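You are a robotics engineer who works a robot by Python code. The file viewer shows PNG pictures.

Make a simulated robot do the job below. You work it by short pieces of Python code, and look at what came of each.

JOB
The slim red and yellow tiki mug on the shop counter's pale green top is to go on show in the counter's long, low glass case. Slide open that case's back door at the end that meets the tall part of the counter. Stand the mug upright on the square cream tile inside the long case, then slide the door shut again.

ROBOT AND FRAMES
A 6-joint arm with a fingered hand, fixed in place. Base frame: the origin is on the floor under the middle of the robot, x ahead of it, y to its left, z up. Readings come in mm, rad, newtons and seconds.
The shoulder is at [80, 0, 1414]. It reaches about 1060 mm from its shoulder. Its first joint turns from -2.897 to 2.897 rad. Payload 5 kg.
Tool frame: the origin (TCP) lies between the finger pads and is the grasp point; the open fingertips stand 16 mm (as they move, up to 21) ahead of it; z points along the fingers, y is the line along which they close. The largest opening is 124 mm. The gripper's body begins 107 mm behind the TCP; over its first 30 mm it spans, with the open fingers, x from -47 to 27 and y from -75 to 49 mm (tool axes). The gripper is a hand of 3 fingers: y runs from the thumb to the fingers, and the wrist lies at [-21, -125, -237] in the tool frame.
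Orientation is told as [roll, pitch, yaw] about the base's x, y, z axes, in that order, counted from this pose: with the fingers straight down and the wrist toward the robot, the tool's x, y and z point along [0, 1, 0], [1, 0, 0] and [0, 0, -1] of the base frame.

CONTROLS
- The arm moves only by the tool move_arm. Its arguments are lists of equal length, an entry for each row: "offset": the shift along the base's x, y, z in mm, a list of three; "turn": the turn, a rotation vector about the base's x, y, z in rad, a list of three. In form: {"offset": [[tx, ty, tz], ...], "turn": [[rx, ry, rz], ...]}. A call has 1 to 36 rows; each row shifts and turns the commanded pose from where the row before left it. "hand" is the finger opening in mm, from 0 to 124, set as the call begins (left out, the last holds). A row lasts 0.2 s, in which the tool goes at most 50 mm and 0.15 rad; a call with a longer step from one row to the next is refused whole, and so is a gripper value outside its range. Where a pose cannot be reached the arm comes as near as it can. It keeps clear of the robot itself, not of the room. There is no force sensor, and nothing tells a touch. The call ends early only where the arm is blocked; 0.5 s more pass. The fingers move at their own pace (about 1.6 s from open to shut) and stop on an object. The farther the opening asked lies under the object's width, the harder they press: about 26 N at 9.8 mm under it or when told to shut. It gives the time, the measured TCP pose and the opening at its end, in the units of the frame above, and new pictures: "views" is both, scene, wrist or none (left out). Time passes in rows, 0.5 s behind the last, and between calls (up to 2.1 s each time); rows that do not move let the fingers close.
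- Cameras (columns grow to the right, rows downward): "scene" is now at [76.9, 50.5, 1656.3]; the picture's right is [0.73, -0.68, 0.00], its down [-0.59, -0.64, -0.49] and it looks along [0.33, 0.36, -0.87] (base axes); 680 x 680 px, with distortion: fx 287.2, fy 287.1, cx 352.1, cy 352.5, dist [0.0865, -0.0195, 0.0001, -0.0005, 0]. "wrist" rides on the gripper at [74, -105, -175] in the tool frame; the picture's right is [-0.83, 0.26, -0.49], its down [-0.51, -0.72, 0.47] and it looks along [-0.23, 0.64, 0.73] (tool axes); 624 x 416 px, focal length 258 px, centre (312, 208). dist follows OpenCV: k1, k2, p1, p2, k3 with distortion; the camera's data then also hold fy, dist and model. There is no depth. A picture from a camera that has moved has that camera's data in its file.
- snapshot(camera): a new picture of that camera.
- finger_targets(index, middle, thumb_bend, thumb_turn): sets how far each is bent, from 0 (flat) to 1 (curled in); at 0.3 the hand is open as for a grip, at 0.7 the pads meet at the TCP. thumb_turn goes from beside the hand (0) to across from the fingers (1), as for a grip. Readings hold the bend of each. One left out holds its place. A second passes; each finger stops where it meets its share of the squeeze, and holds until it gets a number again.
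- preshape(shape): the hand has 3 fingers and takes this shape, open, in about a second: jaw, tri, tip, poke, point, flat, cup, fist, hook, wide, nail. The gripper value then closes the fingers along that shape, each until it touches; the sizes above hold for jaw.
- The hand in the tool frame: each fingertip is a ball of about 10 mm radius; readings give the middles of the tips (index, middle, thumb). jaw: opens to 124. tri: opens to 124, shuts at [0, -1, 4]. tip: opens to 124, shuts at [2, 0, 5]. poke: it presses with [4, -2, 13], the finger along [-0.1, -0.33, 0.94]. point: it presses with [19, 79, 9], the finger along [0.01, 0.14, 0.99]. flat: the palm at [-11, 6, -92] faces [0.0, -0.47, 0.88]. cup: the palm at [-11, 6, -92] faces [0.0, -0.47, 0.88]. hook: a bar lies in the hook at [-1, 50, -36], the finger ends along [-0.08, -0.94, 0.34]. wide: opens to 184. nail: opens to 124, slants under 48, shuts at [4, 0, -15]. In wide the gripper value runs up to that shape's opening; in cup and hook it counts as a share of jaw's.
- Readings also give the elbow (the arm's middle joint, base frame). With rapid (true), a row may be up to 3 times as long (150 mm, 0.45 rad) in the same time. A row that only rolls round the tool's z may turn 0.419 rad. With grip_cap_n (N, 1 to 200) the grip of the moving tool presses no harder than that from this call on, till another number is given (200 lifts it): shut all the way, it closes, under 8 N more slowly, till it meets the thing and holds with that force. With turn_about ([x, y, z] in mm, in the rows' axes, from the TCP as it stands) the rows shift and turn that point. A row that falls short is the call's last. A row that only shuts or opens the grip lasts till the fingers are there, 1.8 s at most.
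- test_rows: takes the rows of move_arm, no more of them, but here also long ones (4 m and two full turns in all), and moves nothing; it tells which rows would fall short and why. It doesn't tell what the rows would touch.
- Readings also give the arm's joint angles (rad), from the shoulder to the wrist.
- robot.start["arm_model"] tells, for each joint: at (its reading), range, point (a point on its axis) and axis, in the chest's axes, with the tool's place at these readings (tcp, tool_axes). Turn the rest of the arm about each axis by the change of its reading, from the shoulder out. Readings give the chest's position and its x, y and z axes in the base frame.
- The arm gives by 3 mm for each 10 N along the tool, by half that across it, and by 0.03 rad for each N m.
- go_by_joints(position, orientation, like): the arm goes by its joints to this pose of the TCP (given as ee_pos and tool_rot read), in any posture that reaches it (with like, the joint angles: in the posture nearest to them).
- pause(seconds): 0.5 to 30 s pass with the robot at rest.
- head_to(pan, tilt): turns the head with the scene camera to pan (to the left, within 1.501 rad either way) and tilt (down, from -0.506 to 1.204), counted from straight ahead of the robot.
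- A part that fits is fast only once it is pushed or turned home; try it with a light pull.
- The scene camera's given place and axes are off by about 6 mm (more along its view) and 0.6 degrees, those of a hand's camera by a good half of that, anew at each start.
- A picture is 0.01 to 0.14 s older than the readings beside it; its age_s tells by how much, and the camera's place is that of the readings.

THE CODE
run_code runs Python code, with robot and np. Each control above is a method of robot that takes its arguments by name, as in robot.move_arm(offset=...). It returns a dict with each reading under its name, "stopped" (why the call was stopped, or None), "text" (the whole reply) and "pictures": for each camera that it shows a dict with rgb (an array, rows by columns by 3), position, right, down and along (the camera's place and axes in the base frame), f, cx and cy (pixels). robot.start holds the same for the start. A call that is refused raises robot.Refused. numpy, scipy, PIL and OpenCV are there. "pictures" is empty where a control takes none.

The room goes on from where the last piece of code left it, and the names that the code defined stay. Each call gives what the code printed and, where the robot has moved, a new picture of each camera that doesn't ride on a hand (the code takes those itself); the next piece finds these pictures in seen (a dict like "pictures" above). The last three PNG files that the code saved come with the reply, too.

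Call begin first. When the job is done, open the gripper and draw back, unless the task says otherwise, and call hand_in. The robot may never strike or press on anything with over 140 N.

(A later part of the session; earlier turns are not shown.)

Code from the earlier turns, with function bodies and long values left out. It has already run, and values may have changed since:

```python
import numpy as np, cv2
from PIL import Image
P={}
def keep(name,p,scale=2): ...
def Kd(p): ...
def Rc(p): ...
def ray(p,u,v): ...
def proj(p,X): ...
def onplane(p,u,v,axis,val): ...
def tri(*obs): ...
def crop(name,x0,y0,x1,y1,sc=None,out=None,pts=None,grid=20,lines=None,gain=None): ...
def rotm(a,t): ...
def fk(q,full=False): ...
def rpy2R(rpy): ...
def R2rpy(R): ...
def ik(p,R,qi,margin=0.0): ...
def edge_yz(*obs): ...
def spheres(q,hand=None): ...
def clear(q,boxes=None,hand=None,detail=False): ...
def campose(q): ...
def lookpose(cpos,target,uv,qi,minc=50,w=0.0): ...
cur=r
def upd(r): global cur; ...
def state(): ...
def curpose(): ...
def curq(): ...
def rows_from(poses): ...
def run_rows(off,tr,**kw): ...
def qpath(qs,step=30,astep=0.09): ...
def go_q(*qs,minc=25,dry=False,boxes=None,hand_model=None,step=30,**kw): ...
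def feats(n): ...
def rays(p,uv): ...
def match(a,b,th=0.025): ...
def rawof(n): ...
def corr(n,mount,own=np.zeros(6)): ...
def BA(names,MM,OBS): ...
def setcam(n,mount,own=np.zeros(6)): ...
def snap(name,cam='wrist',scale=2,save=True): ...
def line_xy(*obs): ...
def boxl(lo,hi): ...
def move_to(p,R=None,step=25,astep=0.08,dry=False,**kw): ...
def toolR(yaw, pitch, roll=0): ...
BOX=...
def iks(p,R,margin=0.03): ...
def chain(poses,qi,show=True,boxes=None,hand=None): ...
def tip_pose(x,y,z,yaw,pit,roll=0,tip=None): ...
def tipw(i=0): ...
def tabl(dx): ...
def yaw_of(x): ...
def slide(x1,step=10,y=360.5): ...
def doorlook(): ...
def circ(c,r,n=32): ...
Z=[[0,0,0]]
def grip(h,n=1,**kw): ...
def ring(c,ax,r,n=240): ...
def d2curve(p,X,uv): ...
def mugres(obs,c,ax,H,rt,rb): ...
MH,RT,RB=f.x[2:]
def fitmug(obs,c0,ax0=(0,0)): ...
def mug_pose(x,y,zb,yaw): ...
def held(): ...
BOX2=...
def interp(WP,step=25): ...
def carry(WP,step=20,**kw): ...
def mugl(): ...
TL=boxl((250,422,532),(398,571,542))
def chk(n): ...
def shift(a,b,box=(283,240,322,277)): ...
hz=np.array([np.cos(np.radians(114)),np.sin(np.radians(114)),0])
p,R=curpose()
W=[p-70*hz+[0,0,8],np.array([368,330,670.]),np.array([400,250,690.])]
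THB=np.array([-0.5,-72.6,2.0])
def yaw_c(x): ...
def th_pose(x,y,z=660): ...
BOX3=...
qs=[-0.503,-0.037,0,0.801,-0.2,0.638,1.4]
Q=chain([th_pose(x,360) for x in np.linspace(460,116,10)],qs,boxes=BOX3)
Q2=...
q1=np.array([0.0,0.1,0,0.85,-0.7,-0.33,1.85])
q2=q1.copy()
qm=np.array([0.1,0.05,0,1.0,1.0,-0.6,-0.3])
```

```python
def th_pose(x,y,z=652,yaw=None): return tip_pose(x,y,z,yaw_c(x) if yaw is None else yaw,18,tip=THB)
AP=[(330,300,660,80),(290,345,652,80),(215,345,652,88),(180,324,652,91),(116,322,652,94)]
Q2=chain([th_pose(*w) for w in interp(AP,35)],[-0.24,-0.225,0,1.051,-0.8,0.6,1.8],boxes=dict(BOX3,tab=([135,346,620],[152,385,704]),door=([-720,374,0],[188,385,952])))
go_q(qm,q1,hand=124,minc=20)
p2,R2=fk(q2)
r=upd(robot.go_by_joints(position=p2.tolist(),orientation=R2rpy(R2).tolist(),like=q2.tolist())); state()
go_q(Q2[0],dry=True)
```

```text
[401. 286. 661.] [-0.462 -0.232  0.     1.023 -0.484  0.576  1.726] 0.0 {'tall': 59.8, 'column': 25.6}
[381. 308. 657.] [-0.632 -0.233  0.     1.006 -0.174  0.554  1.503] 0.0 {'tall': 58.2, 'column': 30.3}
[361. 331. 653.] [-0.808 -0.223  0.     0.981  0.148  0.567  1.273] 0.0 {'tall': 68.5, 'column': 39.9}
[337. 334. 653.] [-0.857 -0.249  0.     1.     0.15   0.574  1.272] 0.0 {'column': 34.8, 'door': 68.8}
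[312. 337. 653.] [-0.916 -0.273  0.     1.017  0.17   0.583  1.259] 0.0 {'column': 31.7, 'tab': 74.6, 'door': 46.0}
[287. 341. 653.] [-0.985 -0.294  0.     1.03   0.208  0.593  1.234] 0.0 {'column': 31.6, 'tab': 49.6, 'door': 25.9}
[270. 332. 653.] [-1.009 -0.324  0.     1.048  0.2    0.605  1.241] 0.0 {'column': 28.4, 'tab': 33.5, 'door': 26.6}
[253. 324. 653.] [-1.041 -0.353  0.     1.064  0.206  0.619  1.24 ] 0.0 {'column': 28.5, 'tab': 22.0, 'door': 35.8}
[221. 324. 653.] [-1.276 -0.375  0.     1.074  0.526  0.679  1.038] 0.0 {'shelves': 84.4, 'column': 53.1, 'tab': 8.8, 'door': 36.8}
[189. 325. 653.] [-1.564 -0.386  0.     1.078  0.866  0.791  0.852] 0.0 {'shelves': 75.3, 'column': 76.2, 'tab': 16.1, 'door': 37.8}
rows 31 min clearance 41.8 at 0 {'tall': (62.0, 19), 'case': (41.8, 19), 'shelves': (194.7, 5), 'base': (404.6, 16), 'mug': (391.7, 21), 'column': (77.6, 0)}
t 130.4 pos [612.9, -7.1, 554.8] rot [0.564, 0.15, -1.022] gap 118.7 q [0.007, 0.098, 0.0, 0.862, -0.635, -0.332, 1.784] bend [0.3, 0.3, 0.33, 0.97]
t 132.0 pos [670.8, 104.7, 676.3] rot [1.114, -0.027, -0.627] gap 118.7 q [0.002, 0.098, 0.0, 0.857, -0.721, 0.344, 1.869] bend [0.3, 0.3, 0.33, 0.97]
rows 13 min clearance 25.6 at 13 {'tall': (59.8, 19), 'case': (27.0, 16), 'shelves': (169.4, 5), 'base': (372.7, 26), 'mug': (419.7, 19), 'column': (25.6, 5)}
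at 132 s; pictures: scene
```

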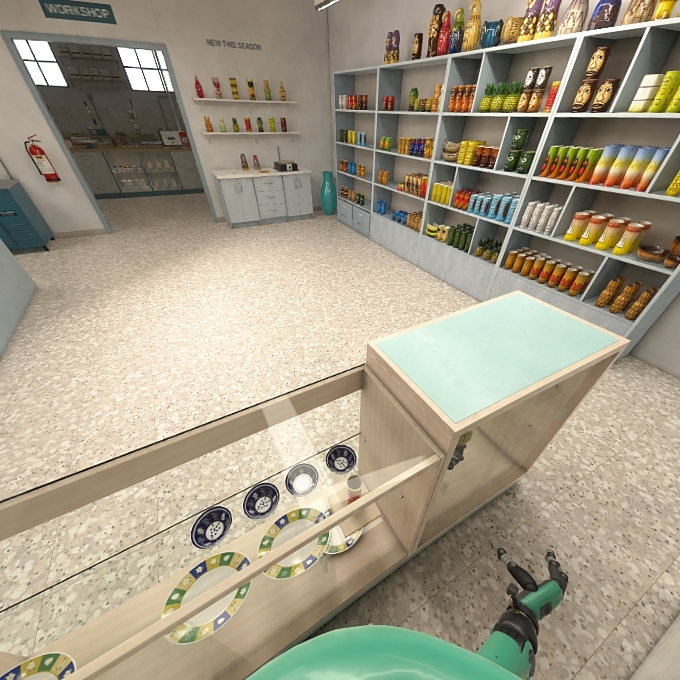

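```python
go_q(Q2[0],minc=20)
print(cur['fingertips']); THB=np.array(cur['fingertips'][2])
AP=[(330,300,660,80),(290,340,652,80),(220,340,652,88),(185,320,652,91),(116,320,652,94)]
def follow(W,step=14,test=True):
    poses=[curpose()]+[th_pose(*w) for w in interp(W,step)[1:]]
    off,tr=rows_from(poses)
    if test:
        t=robot.test_rows(offset=off[:36],turn=tr[:36])['text']; print(t); assert t.startswith('every row')
    run_rows(off,tr); state(); print(tipw(2),tipw(0),cur['fingertips'])
follow(AP)
r=upd(robot.head_to(pan=1.3,tilt=0.68))
def look2(dx):
    snap('s9','scene',save=False); snap('w9',save=False)
    crop('w9',100,150,460,416,sc=3,pts=[tipw(2)],lines=tabl(dx),grid=20)
    u,v=proj(P['s9'],tipw(2))[0].astype(int)
    crop('s9',u-50,v-60,u+90,min(680,v+70),sc=7,pts=[tipw(0),tipw(2)])
look2(-328)
```

```text
rows 13 min clearance 25.6 at 13 {'tall': (59.8, 19), 'case': (27.0, 16), 'shelves': (169.4, 5), 'base': (372.7, 26), 'mug': (419.7, 19), 'column': (25.6, 5)}
t 135.0 pos [400.4, 286.7, 662.4] rot [1.256, -0.001, -0.178] gap 118.7 q [-0.466, -0.236, 0.0, 1.031, -0.476, 0.572, 1.723] bend [0.3, 0.3, 0.33, 0.97]
[[9.6, 71.3, 4.0], [-15.5, 71.9, 5.3], [0.2, -71.6, 2.2]]
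every row is in reach
fingertips at the last pose, as now bent (base frame): [[259.0, 334.0, 660.0], [260.0, 327.0, 637.0], [116.0, 319.0, 652.0]]
t 139.0 pos [189.9, 323.2, 652.6] rot [1.261, 0.001, 0.067] gap 118.7 q [-1.567, -0.389, 0.0, 1.075, 0.867, 0.799, 0.86] bend [0.3, 0.3, 0.33, 0.97]
[118.316 320.558 652.191] [260.597 334.695 660.452] [[9.6, 71.3, 4.0], [-15.5, 71.9, 5.3], [0.2, -71.6, 2.2]]
at 140 s; pictures: scene, w9_c.png, s9_c.png
```

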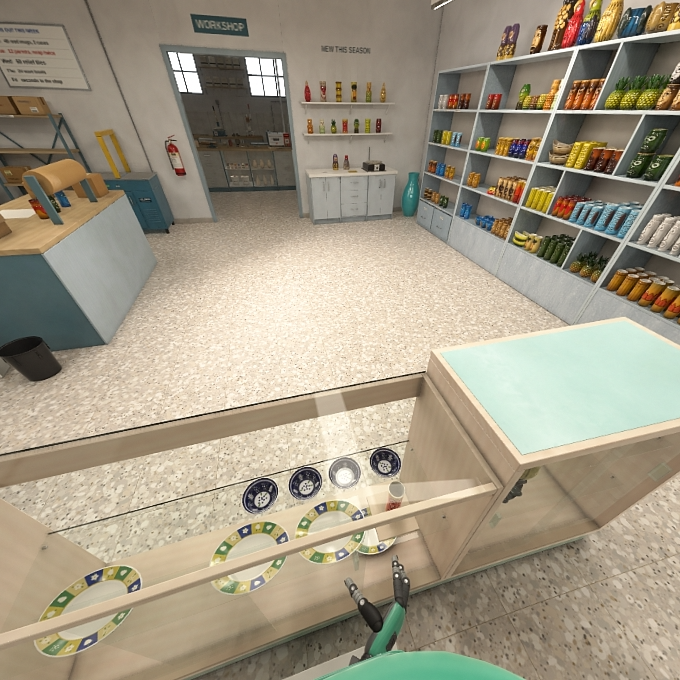

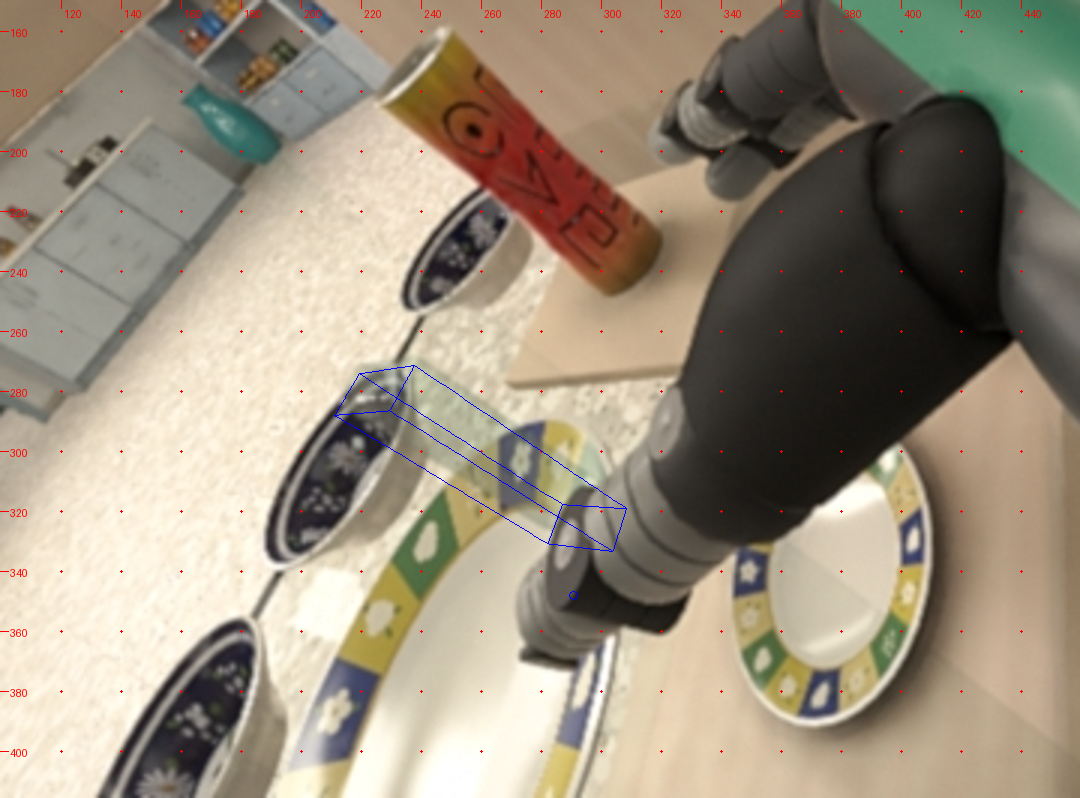

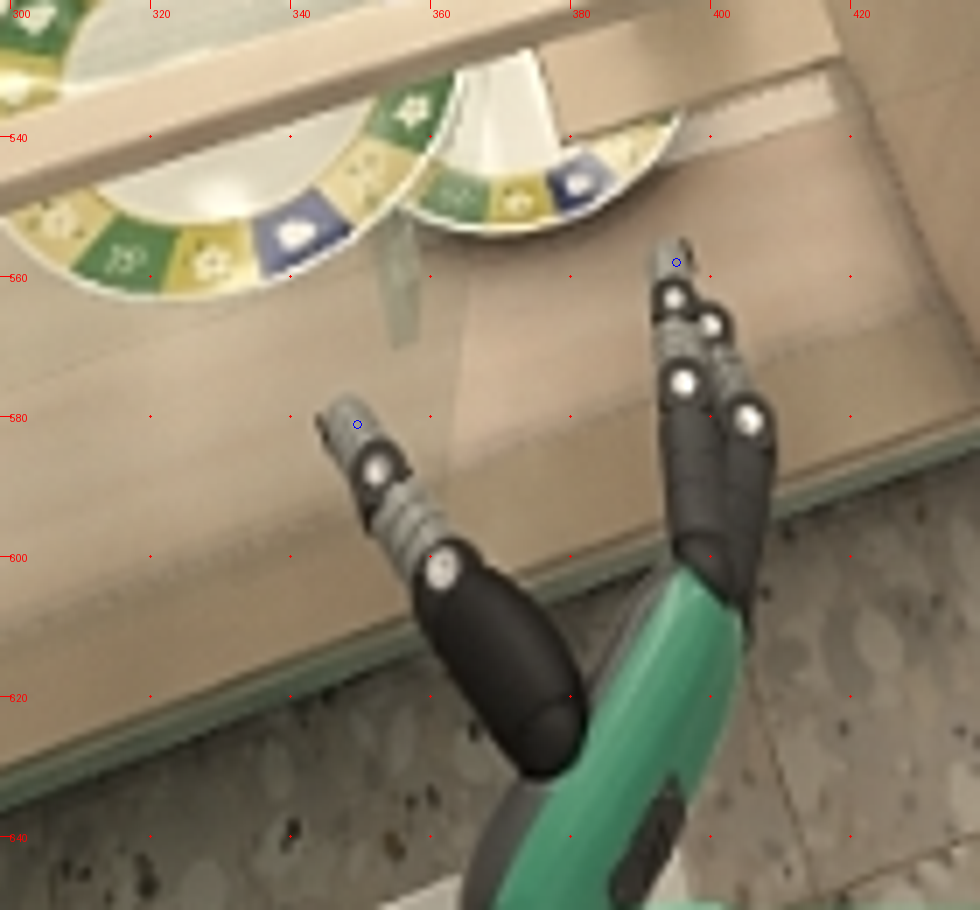

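```python
follow([(116,320,652,94),(114,358,654,94)],step=8)
follow([(x,358,654,yaw_c(x)) for x in (114,150,200,250,300)],step=7)
look2(tipw(2)[0]+12-466)
```

```text
every row is in reach
fingertips at the last pose, as now bent (base frame): [[254.0, 371.0, 662.0], [256.0, 365.0, 639.0], [112.0, 357.0, 653.0]]
t 141.5 pos [184.1, 361.0, 654.4] rot [1.258, -0.006, 0.07] gap 118.7 q [-1.611, -0.323, 0.0, 1.049, 0.942, 0.799, 0.787] bend [0.3, 0.3, 0.33, 0.97]
[112.529 358.142 653.484] [254.704 372.727 662.731] [[9.6, 71.3, 4.0], [-15.5, 71.9, 5.3], [0.2, -71.6, 2.2]]
every row is in reach
fingertips at the last pose, as now bent (base frame): [[438.0, 323.0, 662.0], [438.0, 316.0, 639.0], [299.0, 357.0, 654.0]]
t 147.9 pos [368.2, 335.2, 652.8] rot [1.256, -0.001, -0.273] gap 116.2 q [-0.948, -0.211, 0.0, 0.977, 0.559, 0.616, 0.988] bend [0.3, 0.3, 0.35, 0.97]
[300.277 357.049 651.736] [438.679 322.503 660.761] [[9.6, 71.3, 4.0], [-15.5, 71.9, 5.3], [-0.1, -71.3, 2.9]]
at 148 s; pictures: scene, w9_c.png, s9_c.png
```

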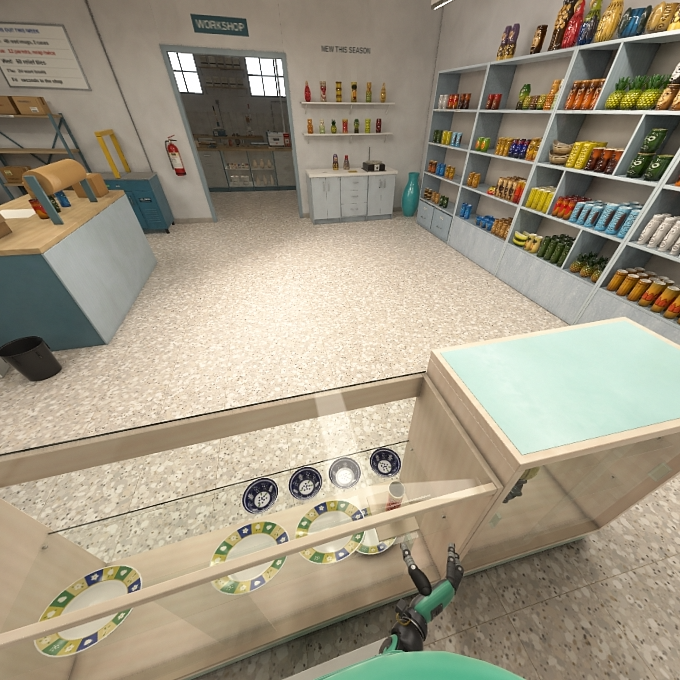

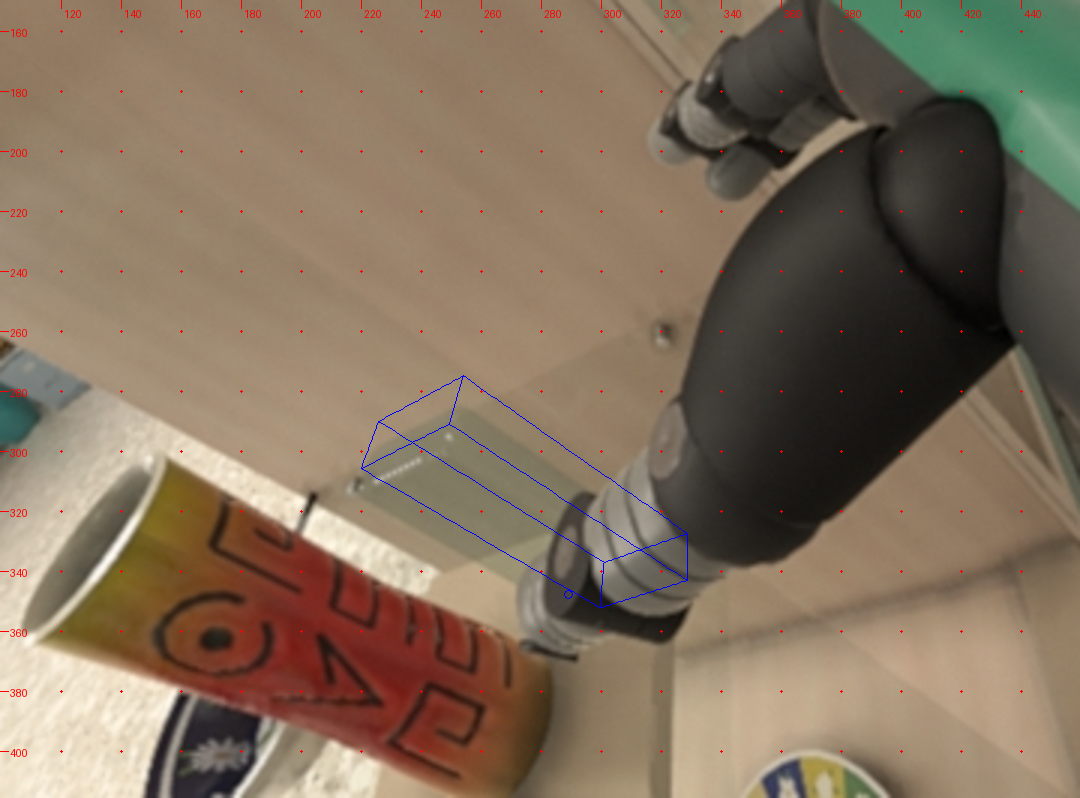

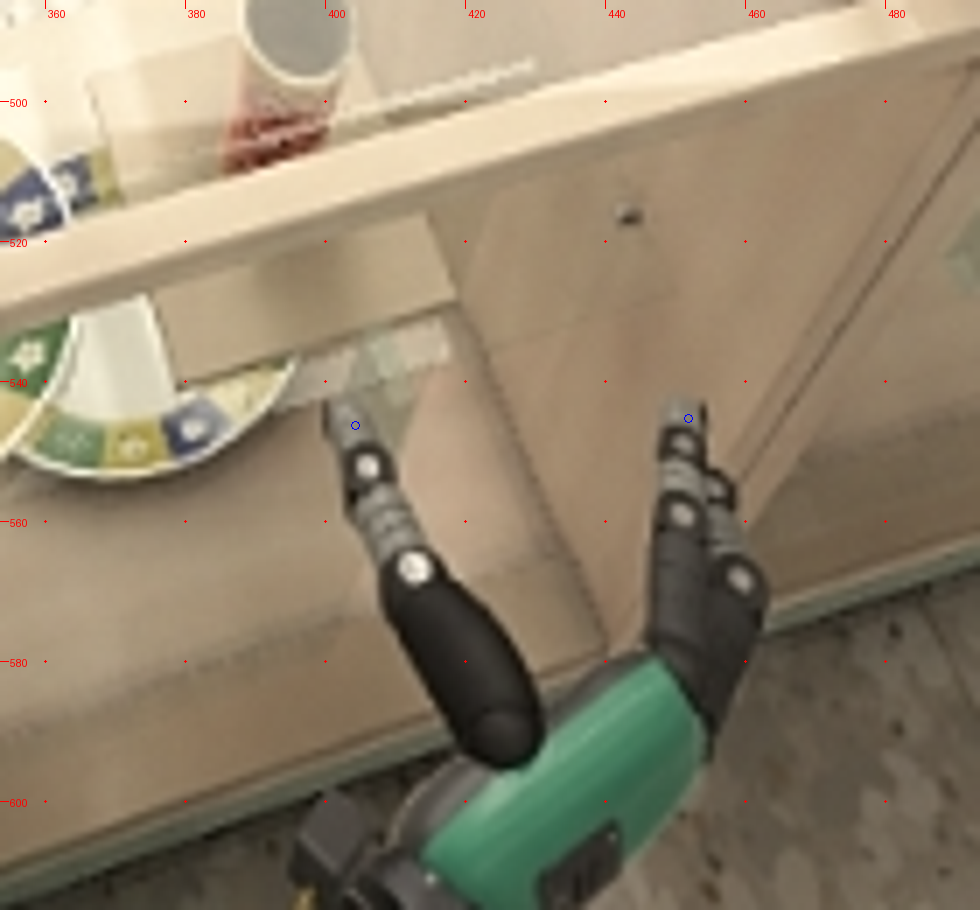

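```python
follow([(x,358,654,yaw_c(x)) for x in (300,340,400,445)],step=7)
look2(tipw(2)[0]+7-466)
```

```text
every row is in reach
fingertips at the last pose, as now bent (base frame): [[579.0, 309.0, 663.0], [577.0, 303.0, 640.0], [446.0, 358.0, 655.0]]
t 154.7 pos [509.2, 329.6, 654.7] rot [1.252, 0.003, -0.376] gap 114.2 q [-0.611, 0.021, 0.0, 0.754, 0.164, 0.546, 1.26] bend [0.3, 0.3, 0.38, 0.97]
[443.647 356.093 654.408] [578.04  309.742 662.349] [[9.6, 71.3, 4.0], [-15.5, 71.9, 5.3], [-0.3, -70.7, 0.7]]
at 155 s; pictures: scene, w9_c.png, s9_c.png
```

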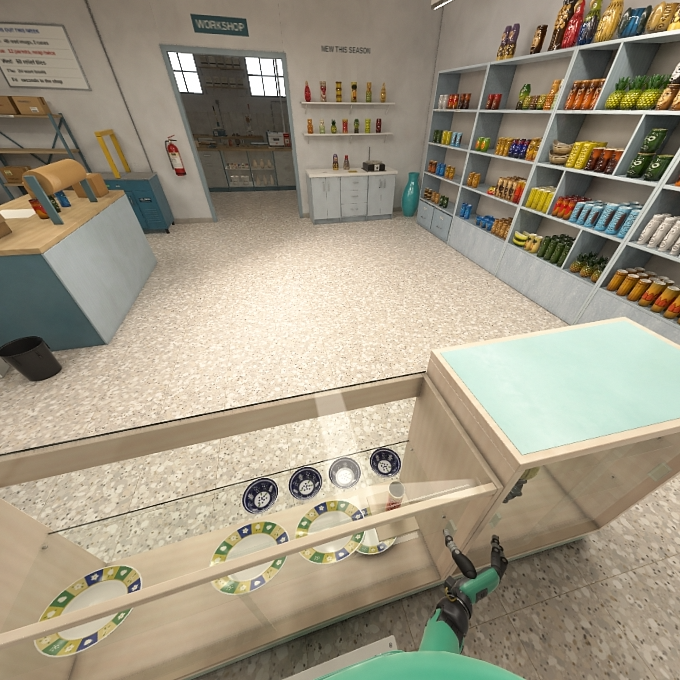

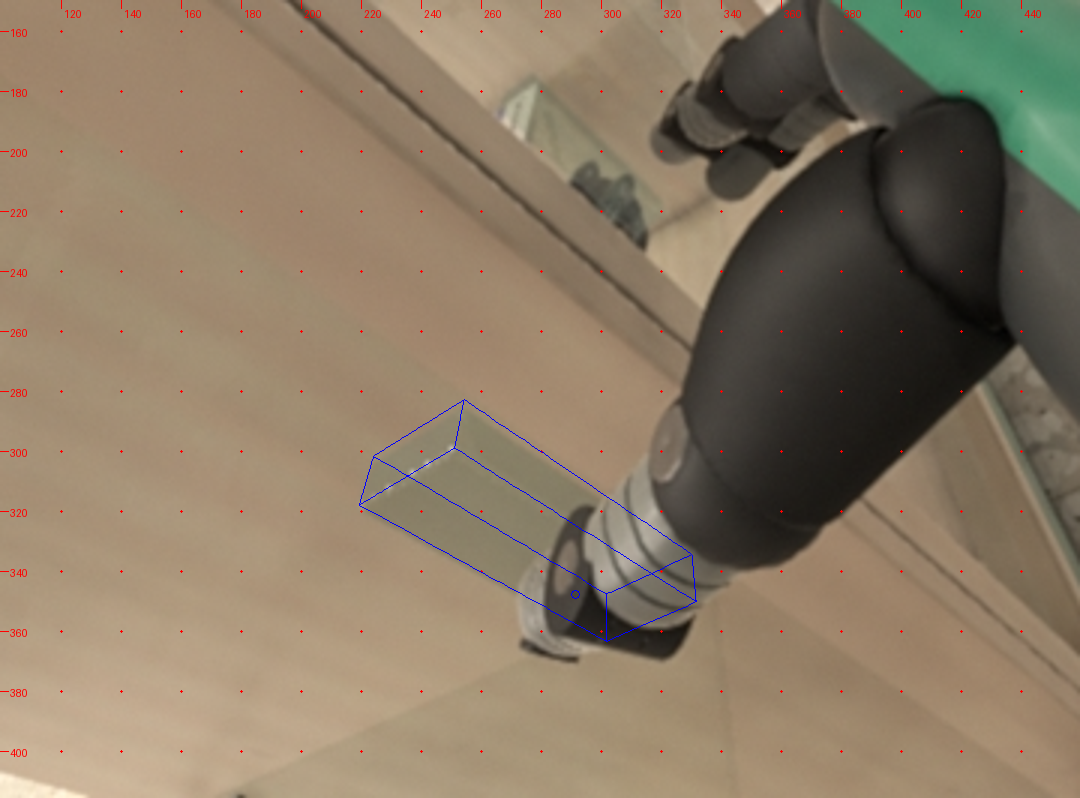

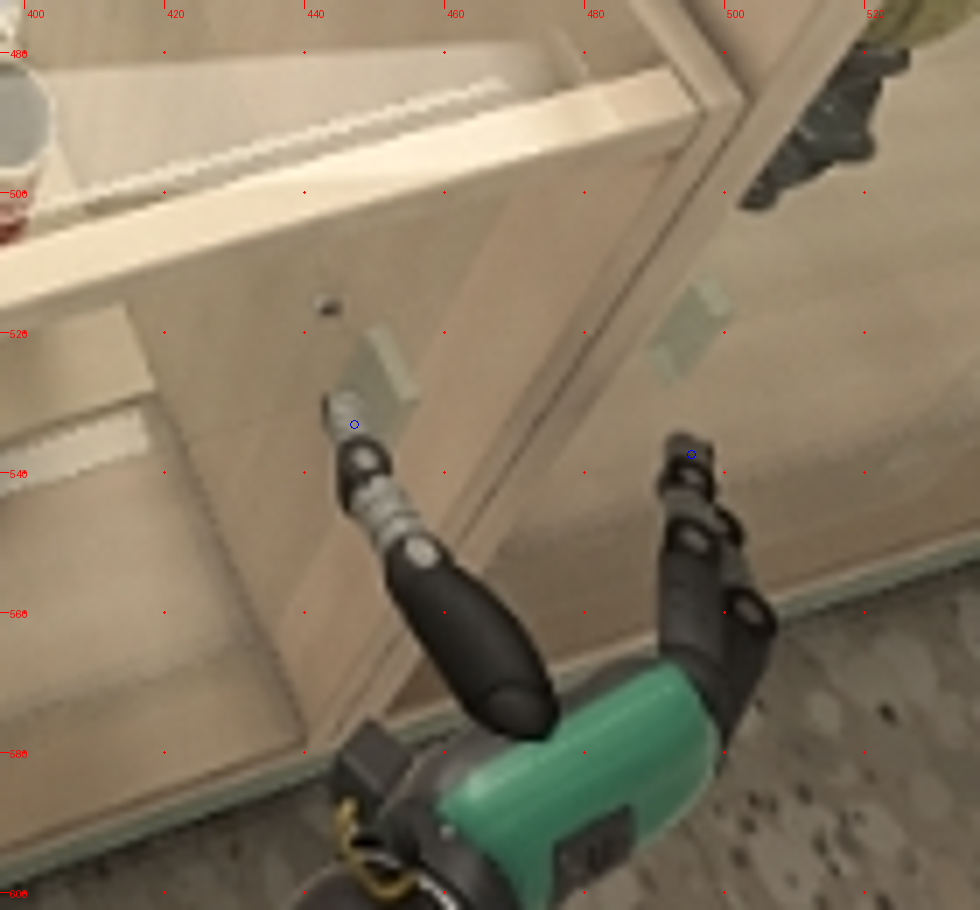

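```python
run_rows([[3,0,0]]*5,Z*5); state(); print(tipw(2),cur['fingertips'])
snap('wa',save=False); crop('wa',190,250,350,390,sc=6,lines=tabl(0),grid=20,gain=1)
run_rows([[2,0,0]]*2,Z*2); state(); print(tipw(2),cur['fingertips'])
snap('wb',save=False); crop('wb',190,250,350,390,sc=6,lines=tabl(0),grid=20,gain=1)
```

```text
t 157.9 pos [525.2, 328.9, 654.7] rot [1.252, 0.003, -0.376] gap 114.2 q [-0.579, 0.061, 0.0, 0.702, 0.101, 0.555, 1.307] bend [0.3, 0.3, 0.38, 0.97]
[459.16  356.603 655.046] [[9.6, 71.3, 4.0], [-15.5, 71.9, 5.3], [0.6, -71.6, 1.4]]
t 159.0 pos [527.4, 328.6, 654.4] rot [1.254, 0.006, -0.372] gap 114.4 q [-0.572, 0.066, 0.0, 0.695, 0.08, 0.553, 1.325] bend [0.3, 0.3, 0.38, 0.97]
[460.646 355.867 654.775] [[9.6, 71.3, 4.0], [-15.5, 71.9, 5.3], [0.3, -72.1, 1.1]]
at 159 s; pictures: scene, wa_c.png, wb_c.png
```

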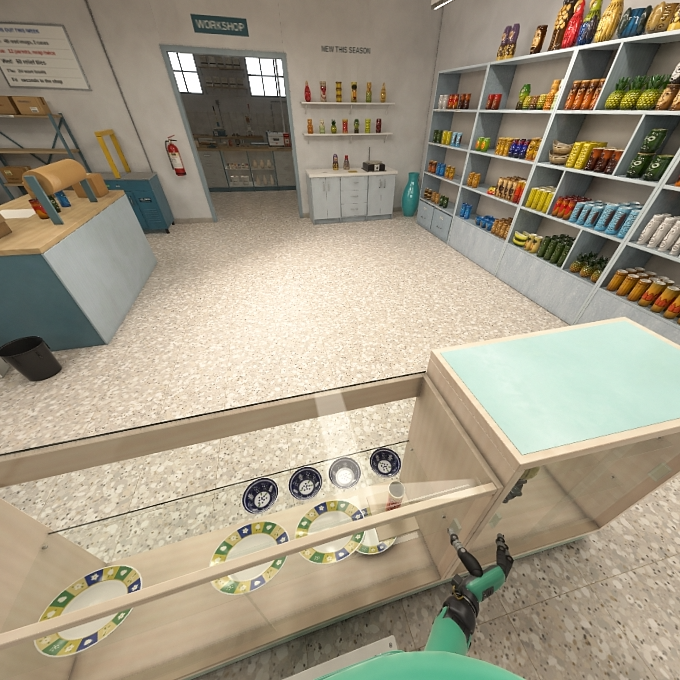

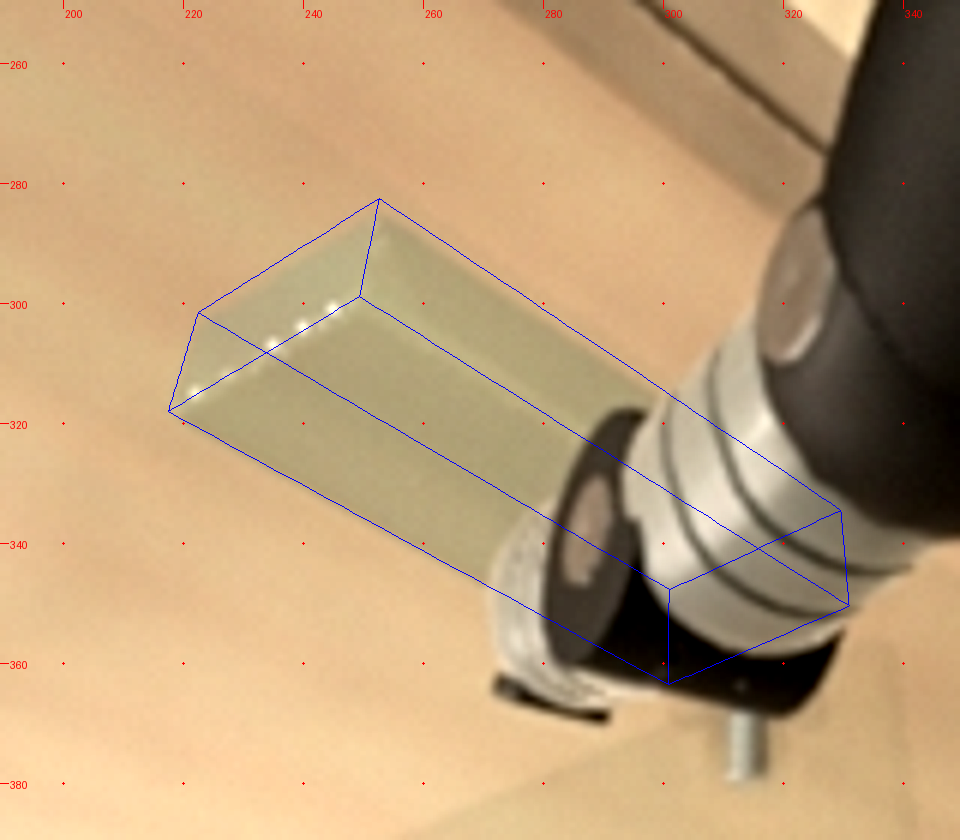

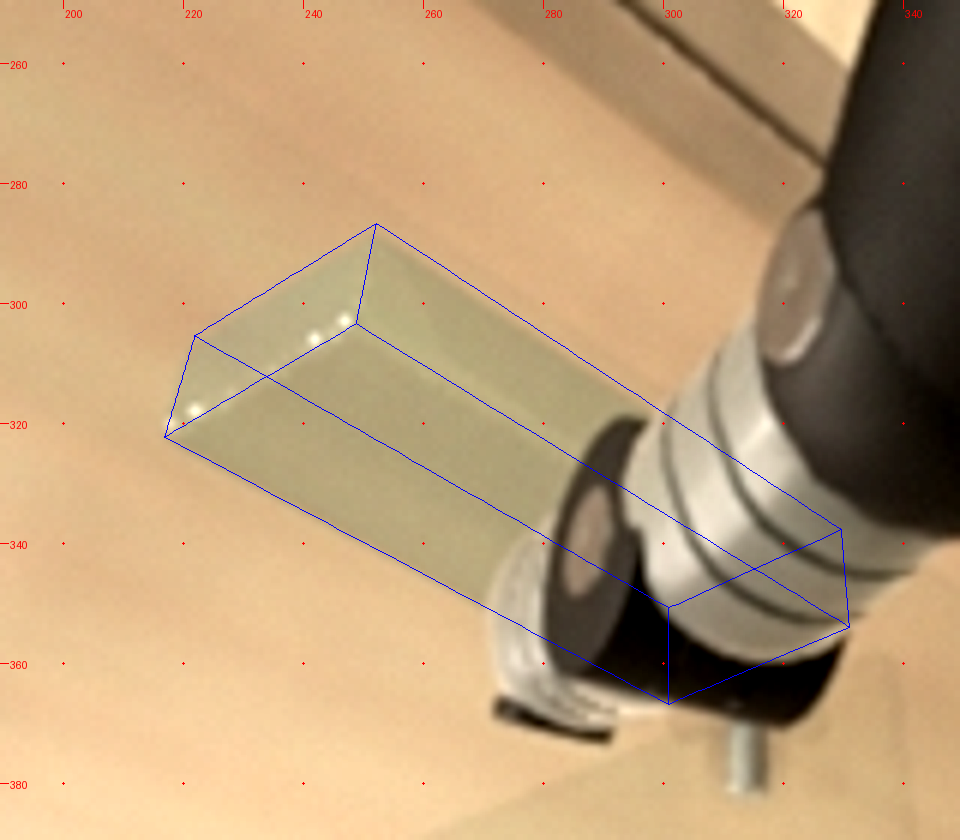

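```python
run_rows([[-5,0,0]]*5,Z*5)
run_rows([[0,-12,0]]*6,Z*6); state()
p,R=curpose(); move_to([470,200,730],toolR(82,22),step=18)
upd(robot.pause(seconds=2))
snap('wf',save=False)
crop('wf',0,0,624,416,sc=2,grid=0,lines=tabl(0)+TL+circ((325,496,542),RB-1.5)+circ((325,496,542+MH),RT))
r=upd(robot.head_to(pan=1.45,tilt=0.68)); snap('sf','scene',save=False)
a=Image.fromarray(P['s7']['rgb']).crop((0,420,680,680)).resize((1360,520),Image.BICUBIC); b=Image.fromarray(P['sf']['rgb']).crop((0,420,680,680)).resize((1360,520),Image.BICUBIC)
im=Image.new('RGB',(1360,1040)); im.paste(a,(0,0)); im.paste(b,(0,520)); im.save('cmp.png')
print('tab shift px',shift('s7','sf',(472,536,494,563)),'tall tab',shift('s7','sf',(520,540,540,560)),'plate',shift('s7','sf',(240,540,300,575)),'bowl',shift('s7','sf',(398,455,428,485)))
a=Image.fromarray(P['s7']['rgb']).crop((450,510,550,590)).resize((700,560),Image.BICUBIC); b=Image.fromarray(P['sf']['rgb']).crop((450,510,550,590)).resize((700,560),Image.BICUBIC)
im=Image.new('RGB',(1400,560)); im.paste(a,(0,0)); im.paste(b,(700,0)); im.save('cmp2.png')
```

```text
t 163.9 pos [505.8, 258.0, 657.5] rot [1.258, 0.002, -0.38] gap 124.1 q [-0.379, -0.082, 0.0, 0.876, -0.271, 0.538, 1.578] bend [0.3, 0.3, 0.3, 0.97]
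t 165.5 pos [469.4, 197.5, 728.9] rot [1.185, 0.0, -0.146] gap 124.1 q [0.038, -0.276, 0.0, 1.368, -1.506, 0.738, 2.522] bend [0.3, 0.3, 0.3, 0.97]
tab shift px [0.4 0.4] tall tab [0.4 0.6] plate [ 0.2 -0.2] bowl [0.4 0.2]
at 169 s; pictures: scene, wf_c.png, cmp.png, cmp2.png
```

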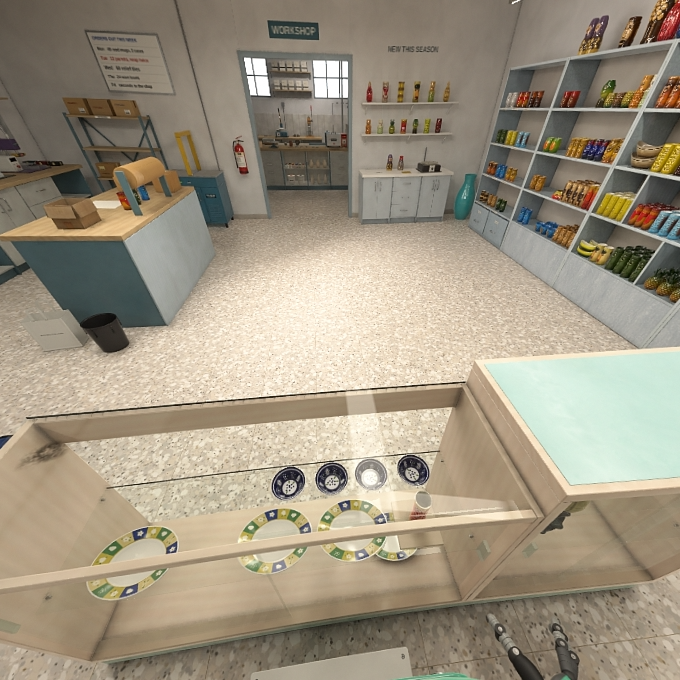

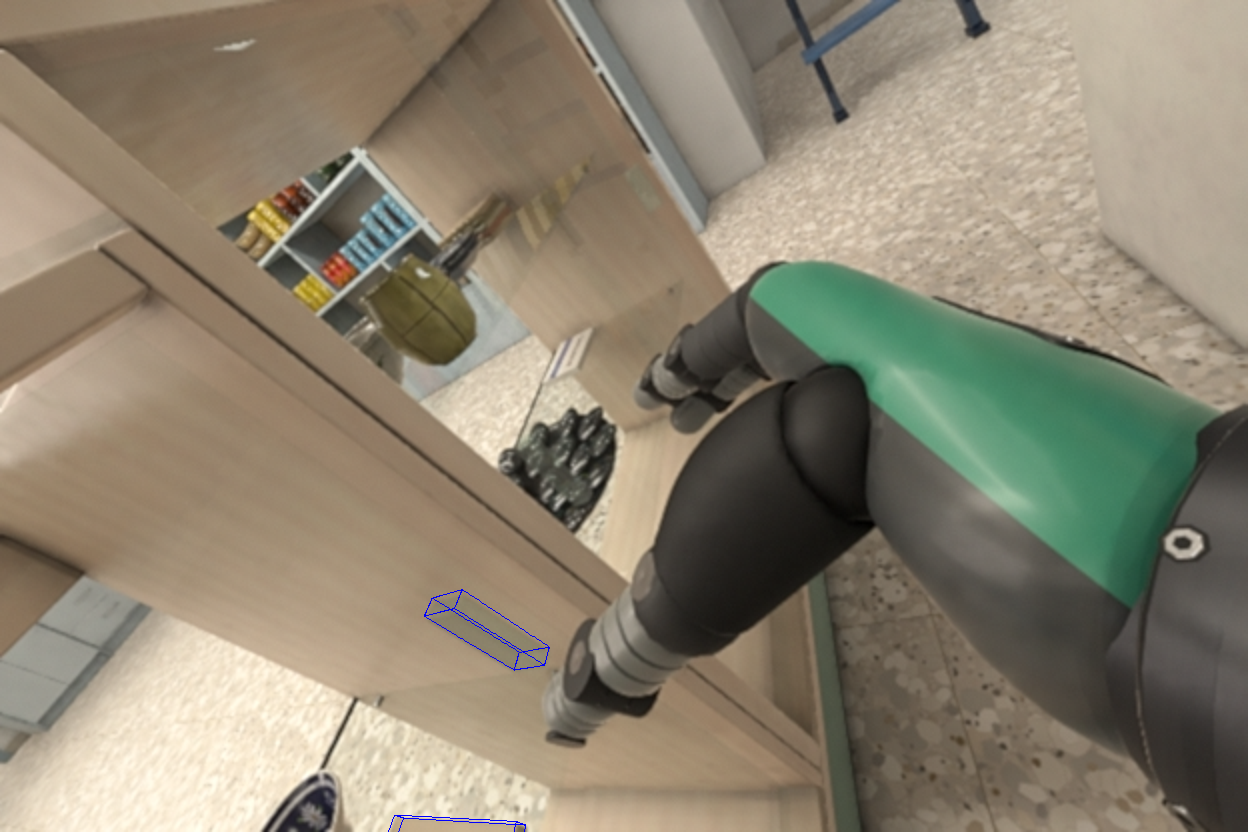

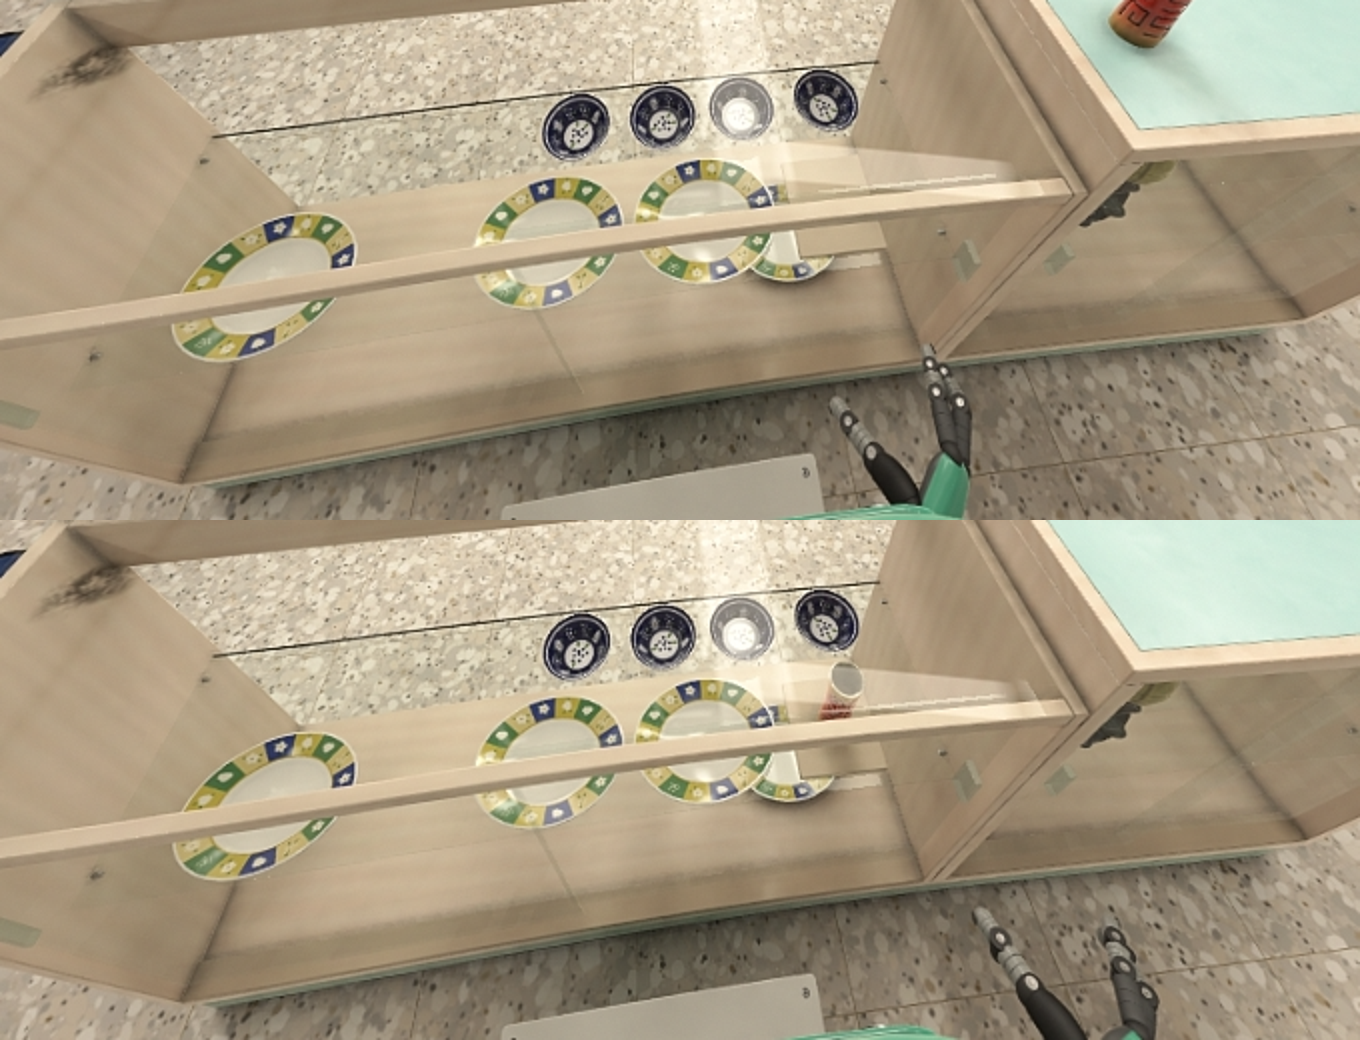

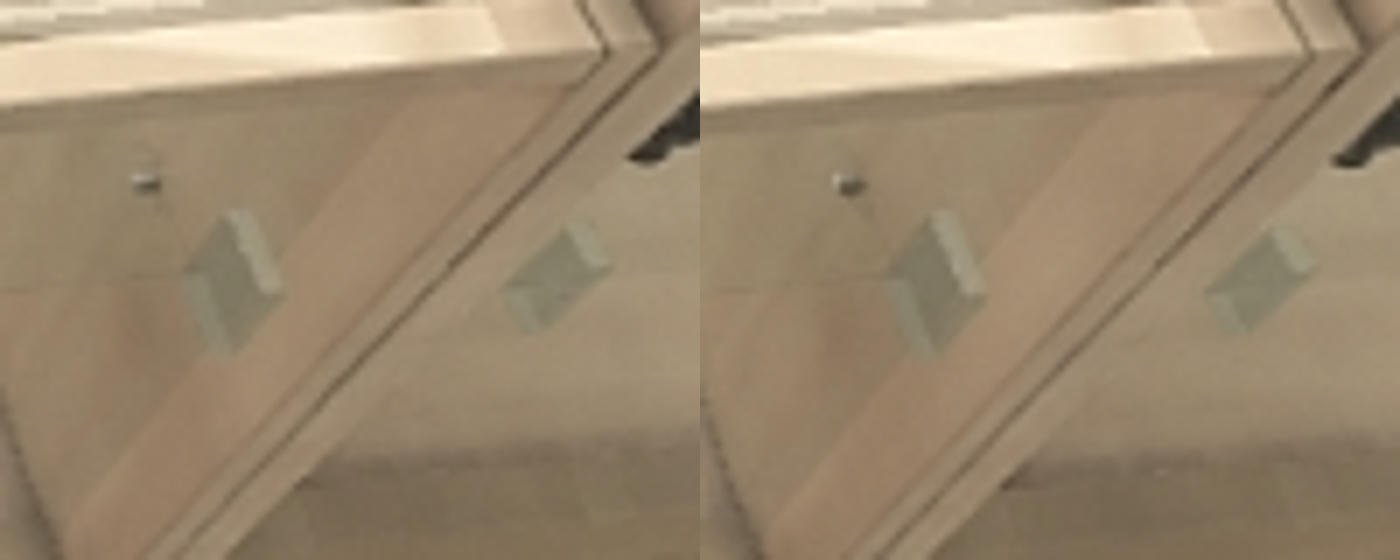

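```python
go_q(np.array([0.0,0.05,0,1.3,-0.8,0.45,2.0]),minc=-5,hand=124)
snap('sg','scene',save=False)
crop('sg',370,470,470,570,sc=9,grid=0,lines=circ((325,496,542),RB-1.5)+circ((325,496,542+MH),RT))
r=upd(robot.head_to(pan=-1.3,tilt=0.7)); snap('sh','scene',save=False)
im=Image.new('RGB',(1360,680)); im.paste(Image.fromarray(P['s3']['rgb']),(0,0)); im.paste(Image.fromarray(P['sh']['rgb']),(680,0)); im.save('cmp3.png')
r=upd(robot.head_to(pan=1.0,tilt=0.62))
```

```text
rows 12 min clearance 1.6 at 0 {'tall': (132.4, 19), 'case': (116.4, 16), 'shelves': (195.6, 0), 'base': (460.3, 16), 'mug': (390.4, 19), 'column': (1.6, 5)}
t 171.4 pos [721.9, 126.9, 912.4] rot [1.433, -0.339, -0.596] gap 124.1 q [0.003, 0.044, 0.0, 1.307, -0.819, 0.452, 2.016] bend [0.3, 0.3, 0.3, 0.97]
at 177 s; pictures: scene, sg_c.png, cmp3.png
```

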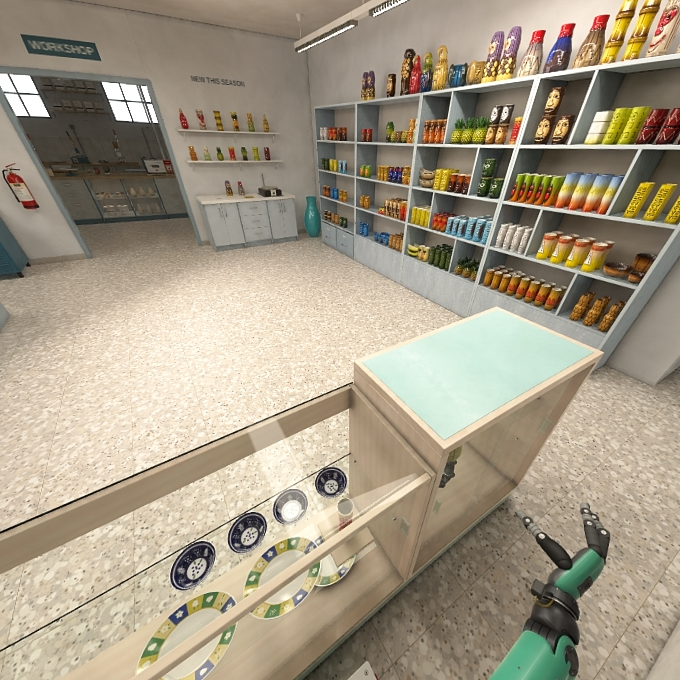

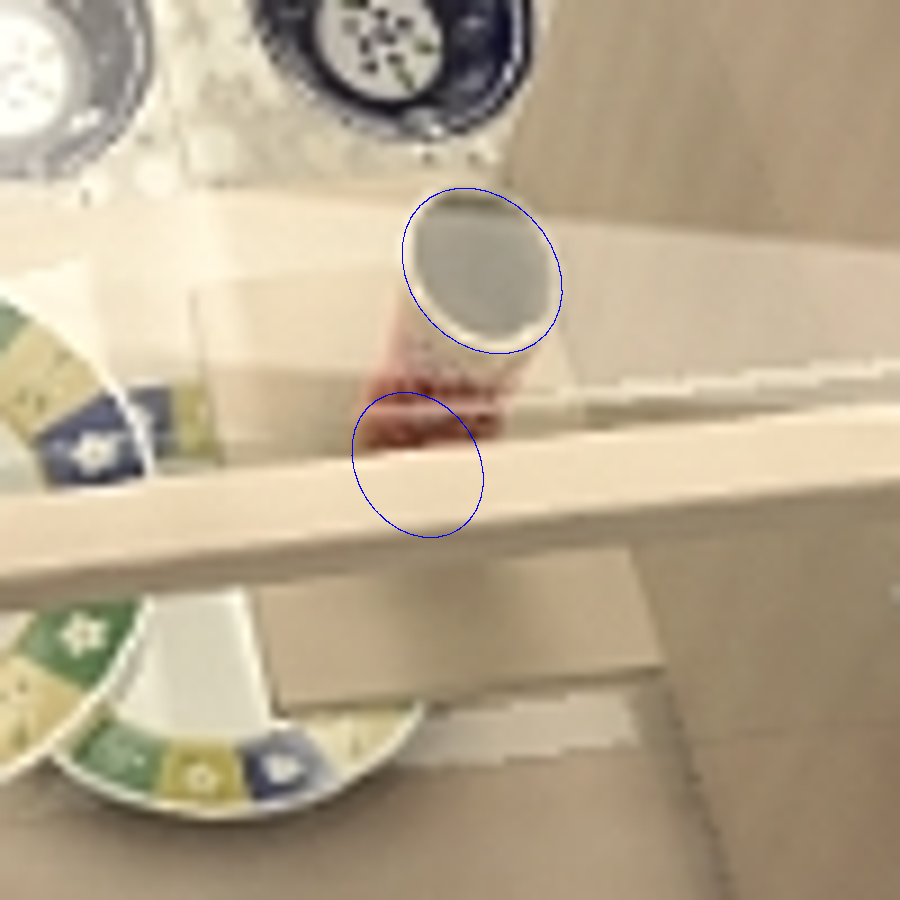

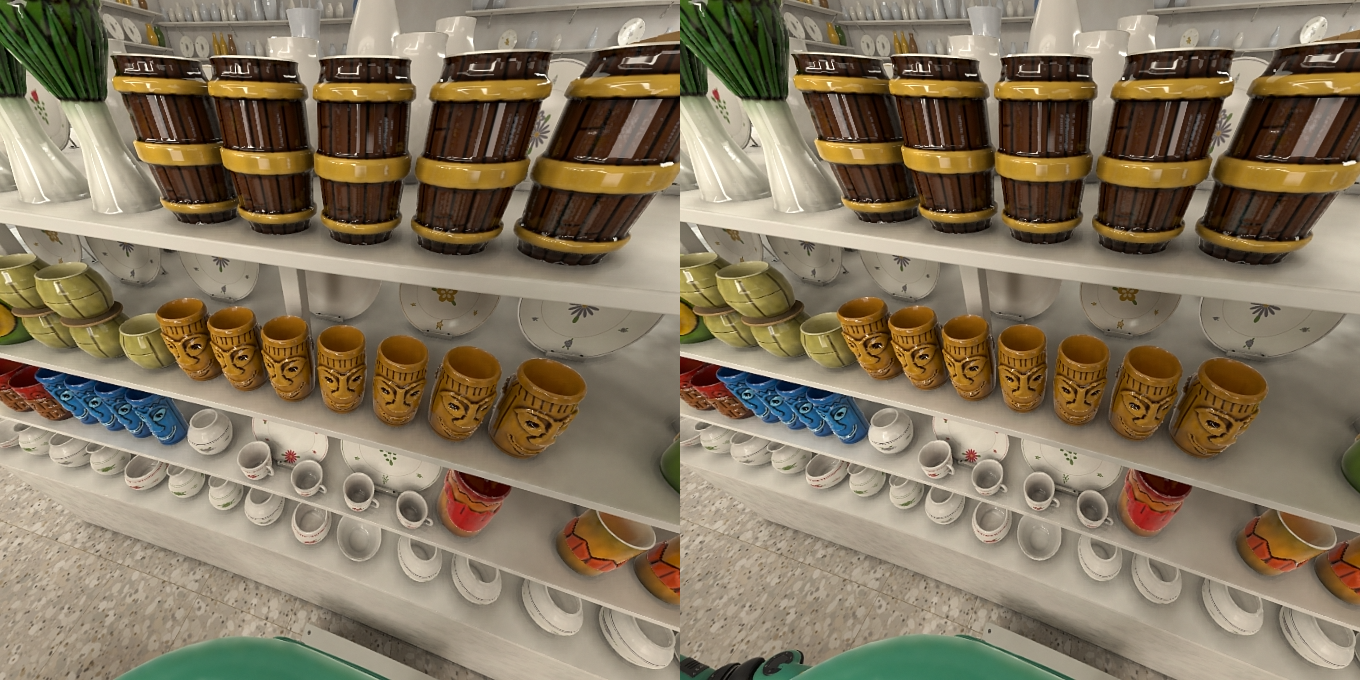

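Request:
hand_in()

```text
Handed in.
```

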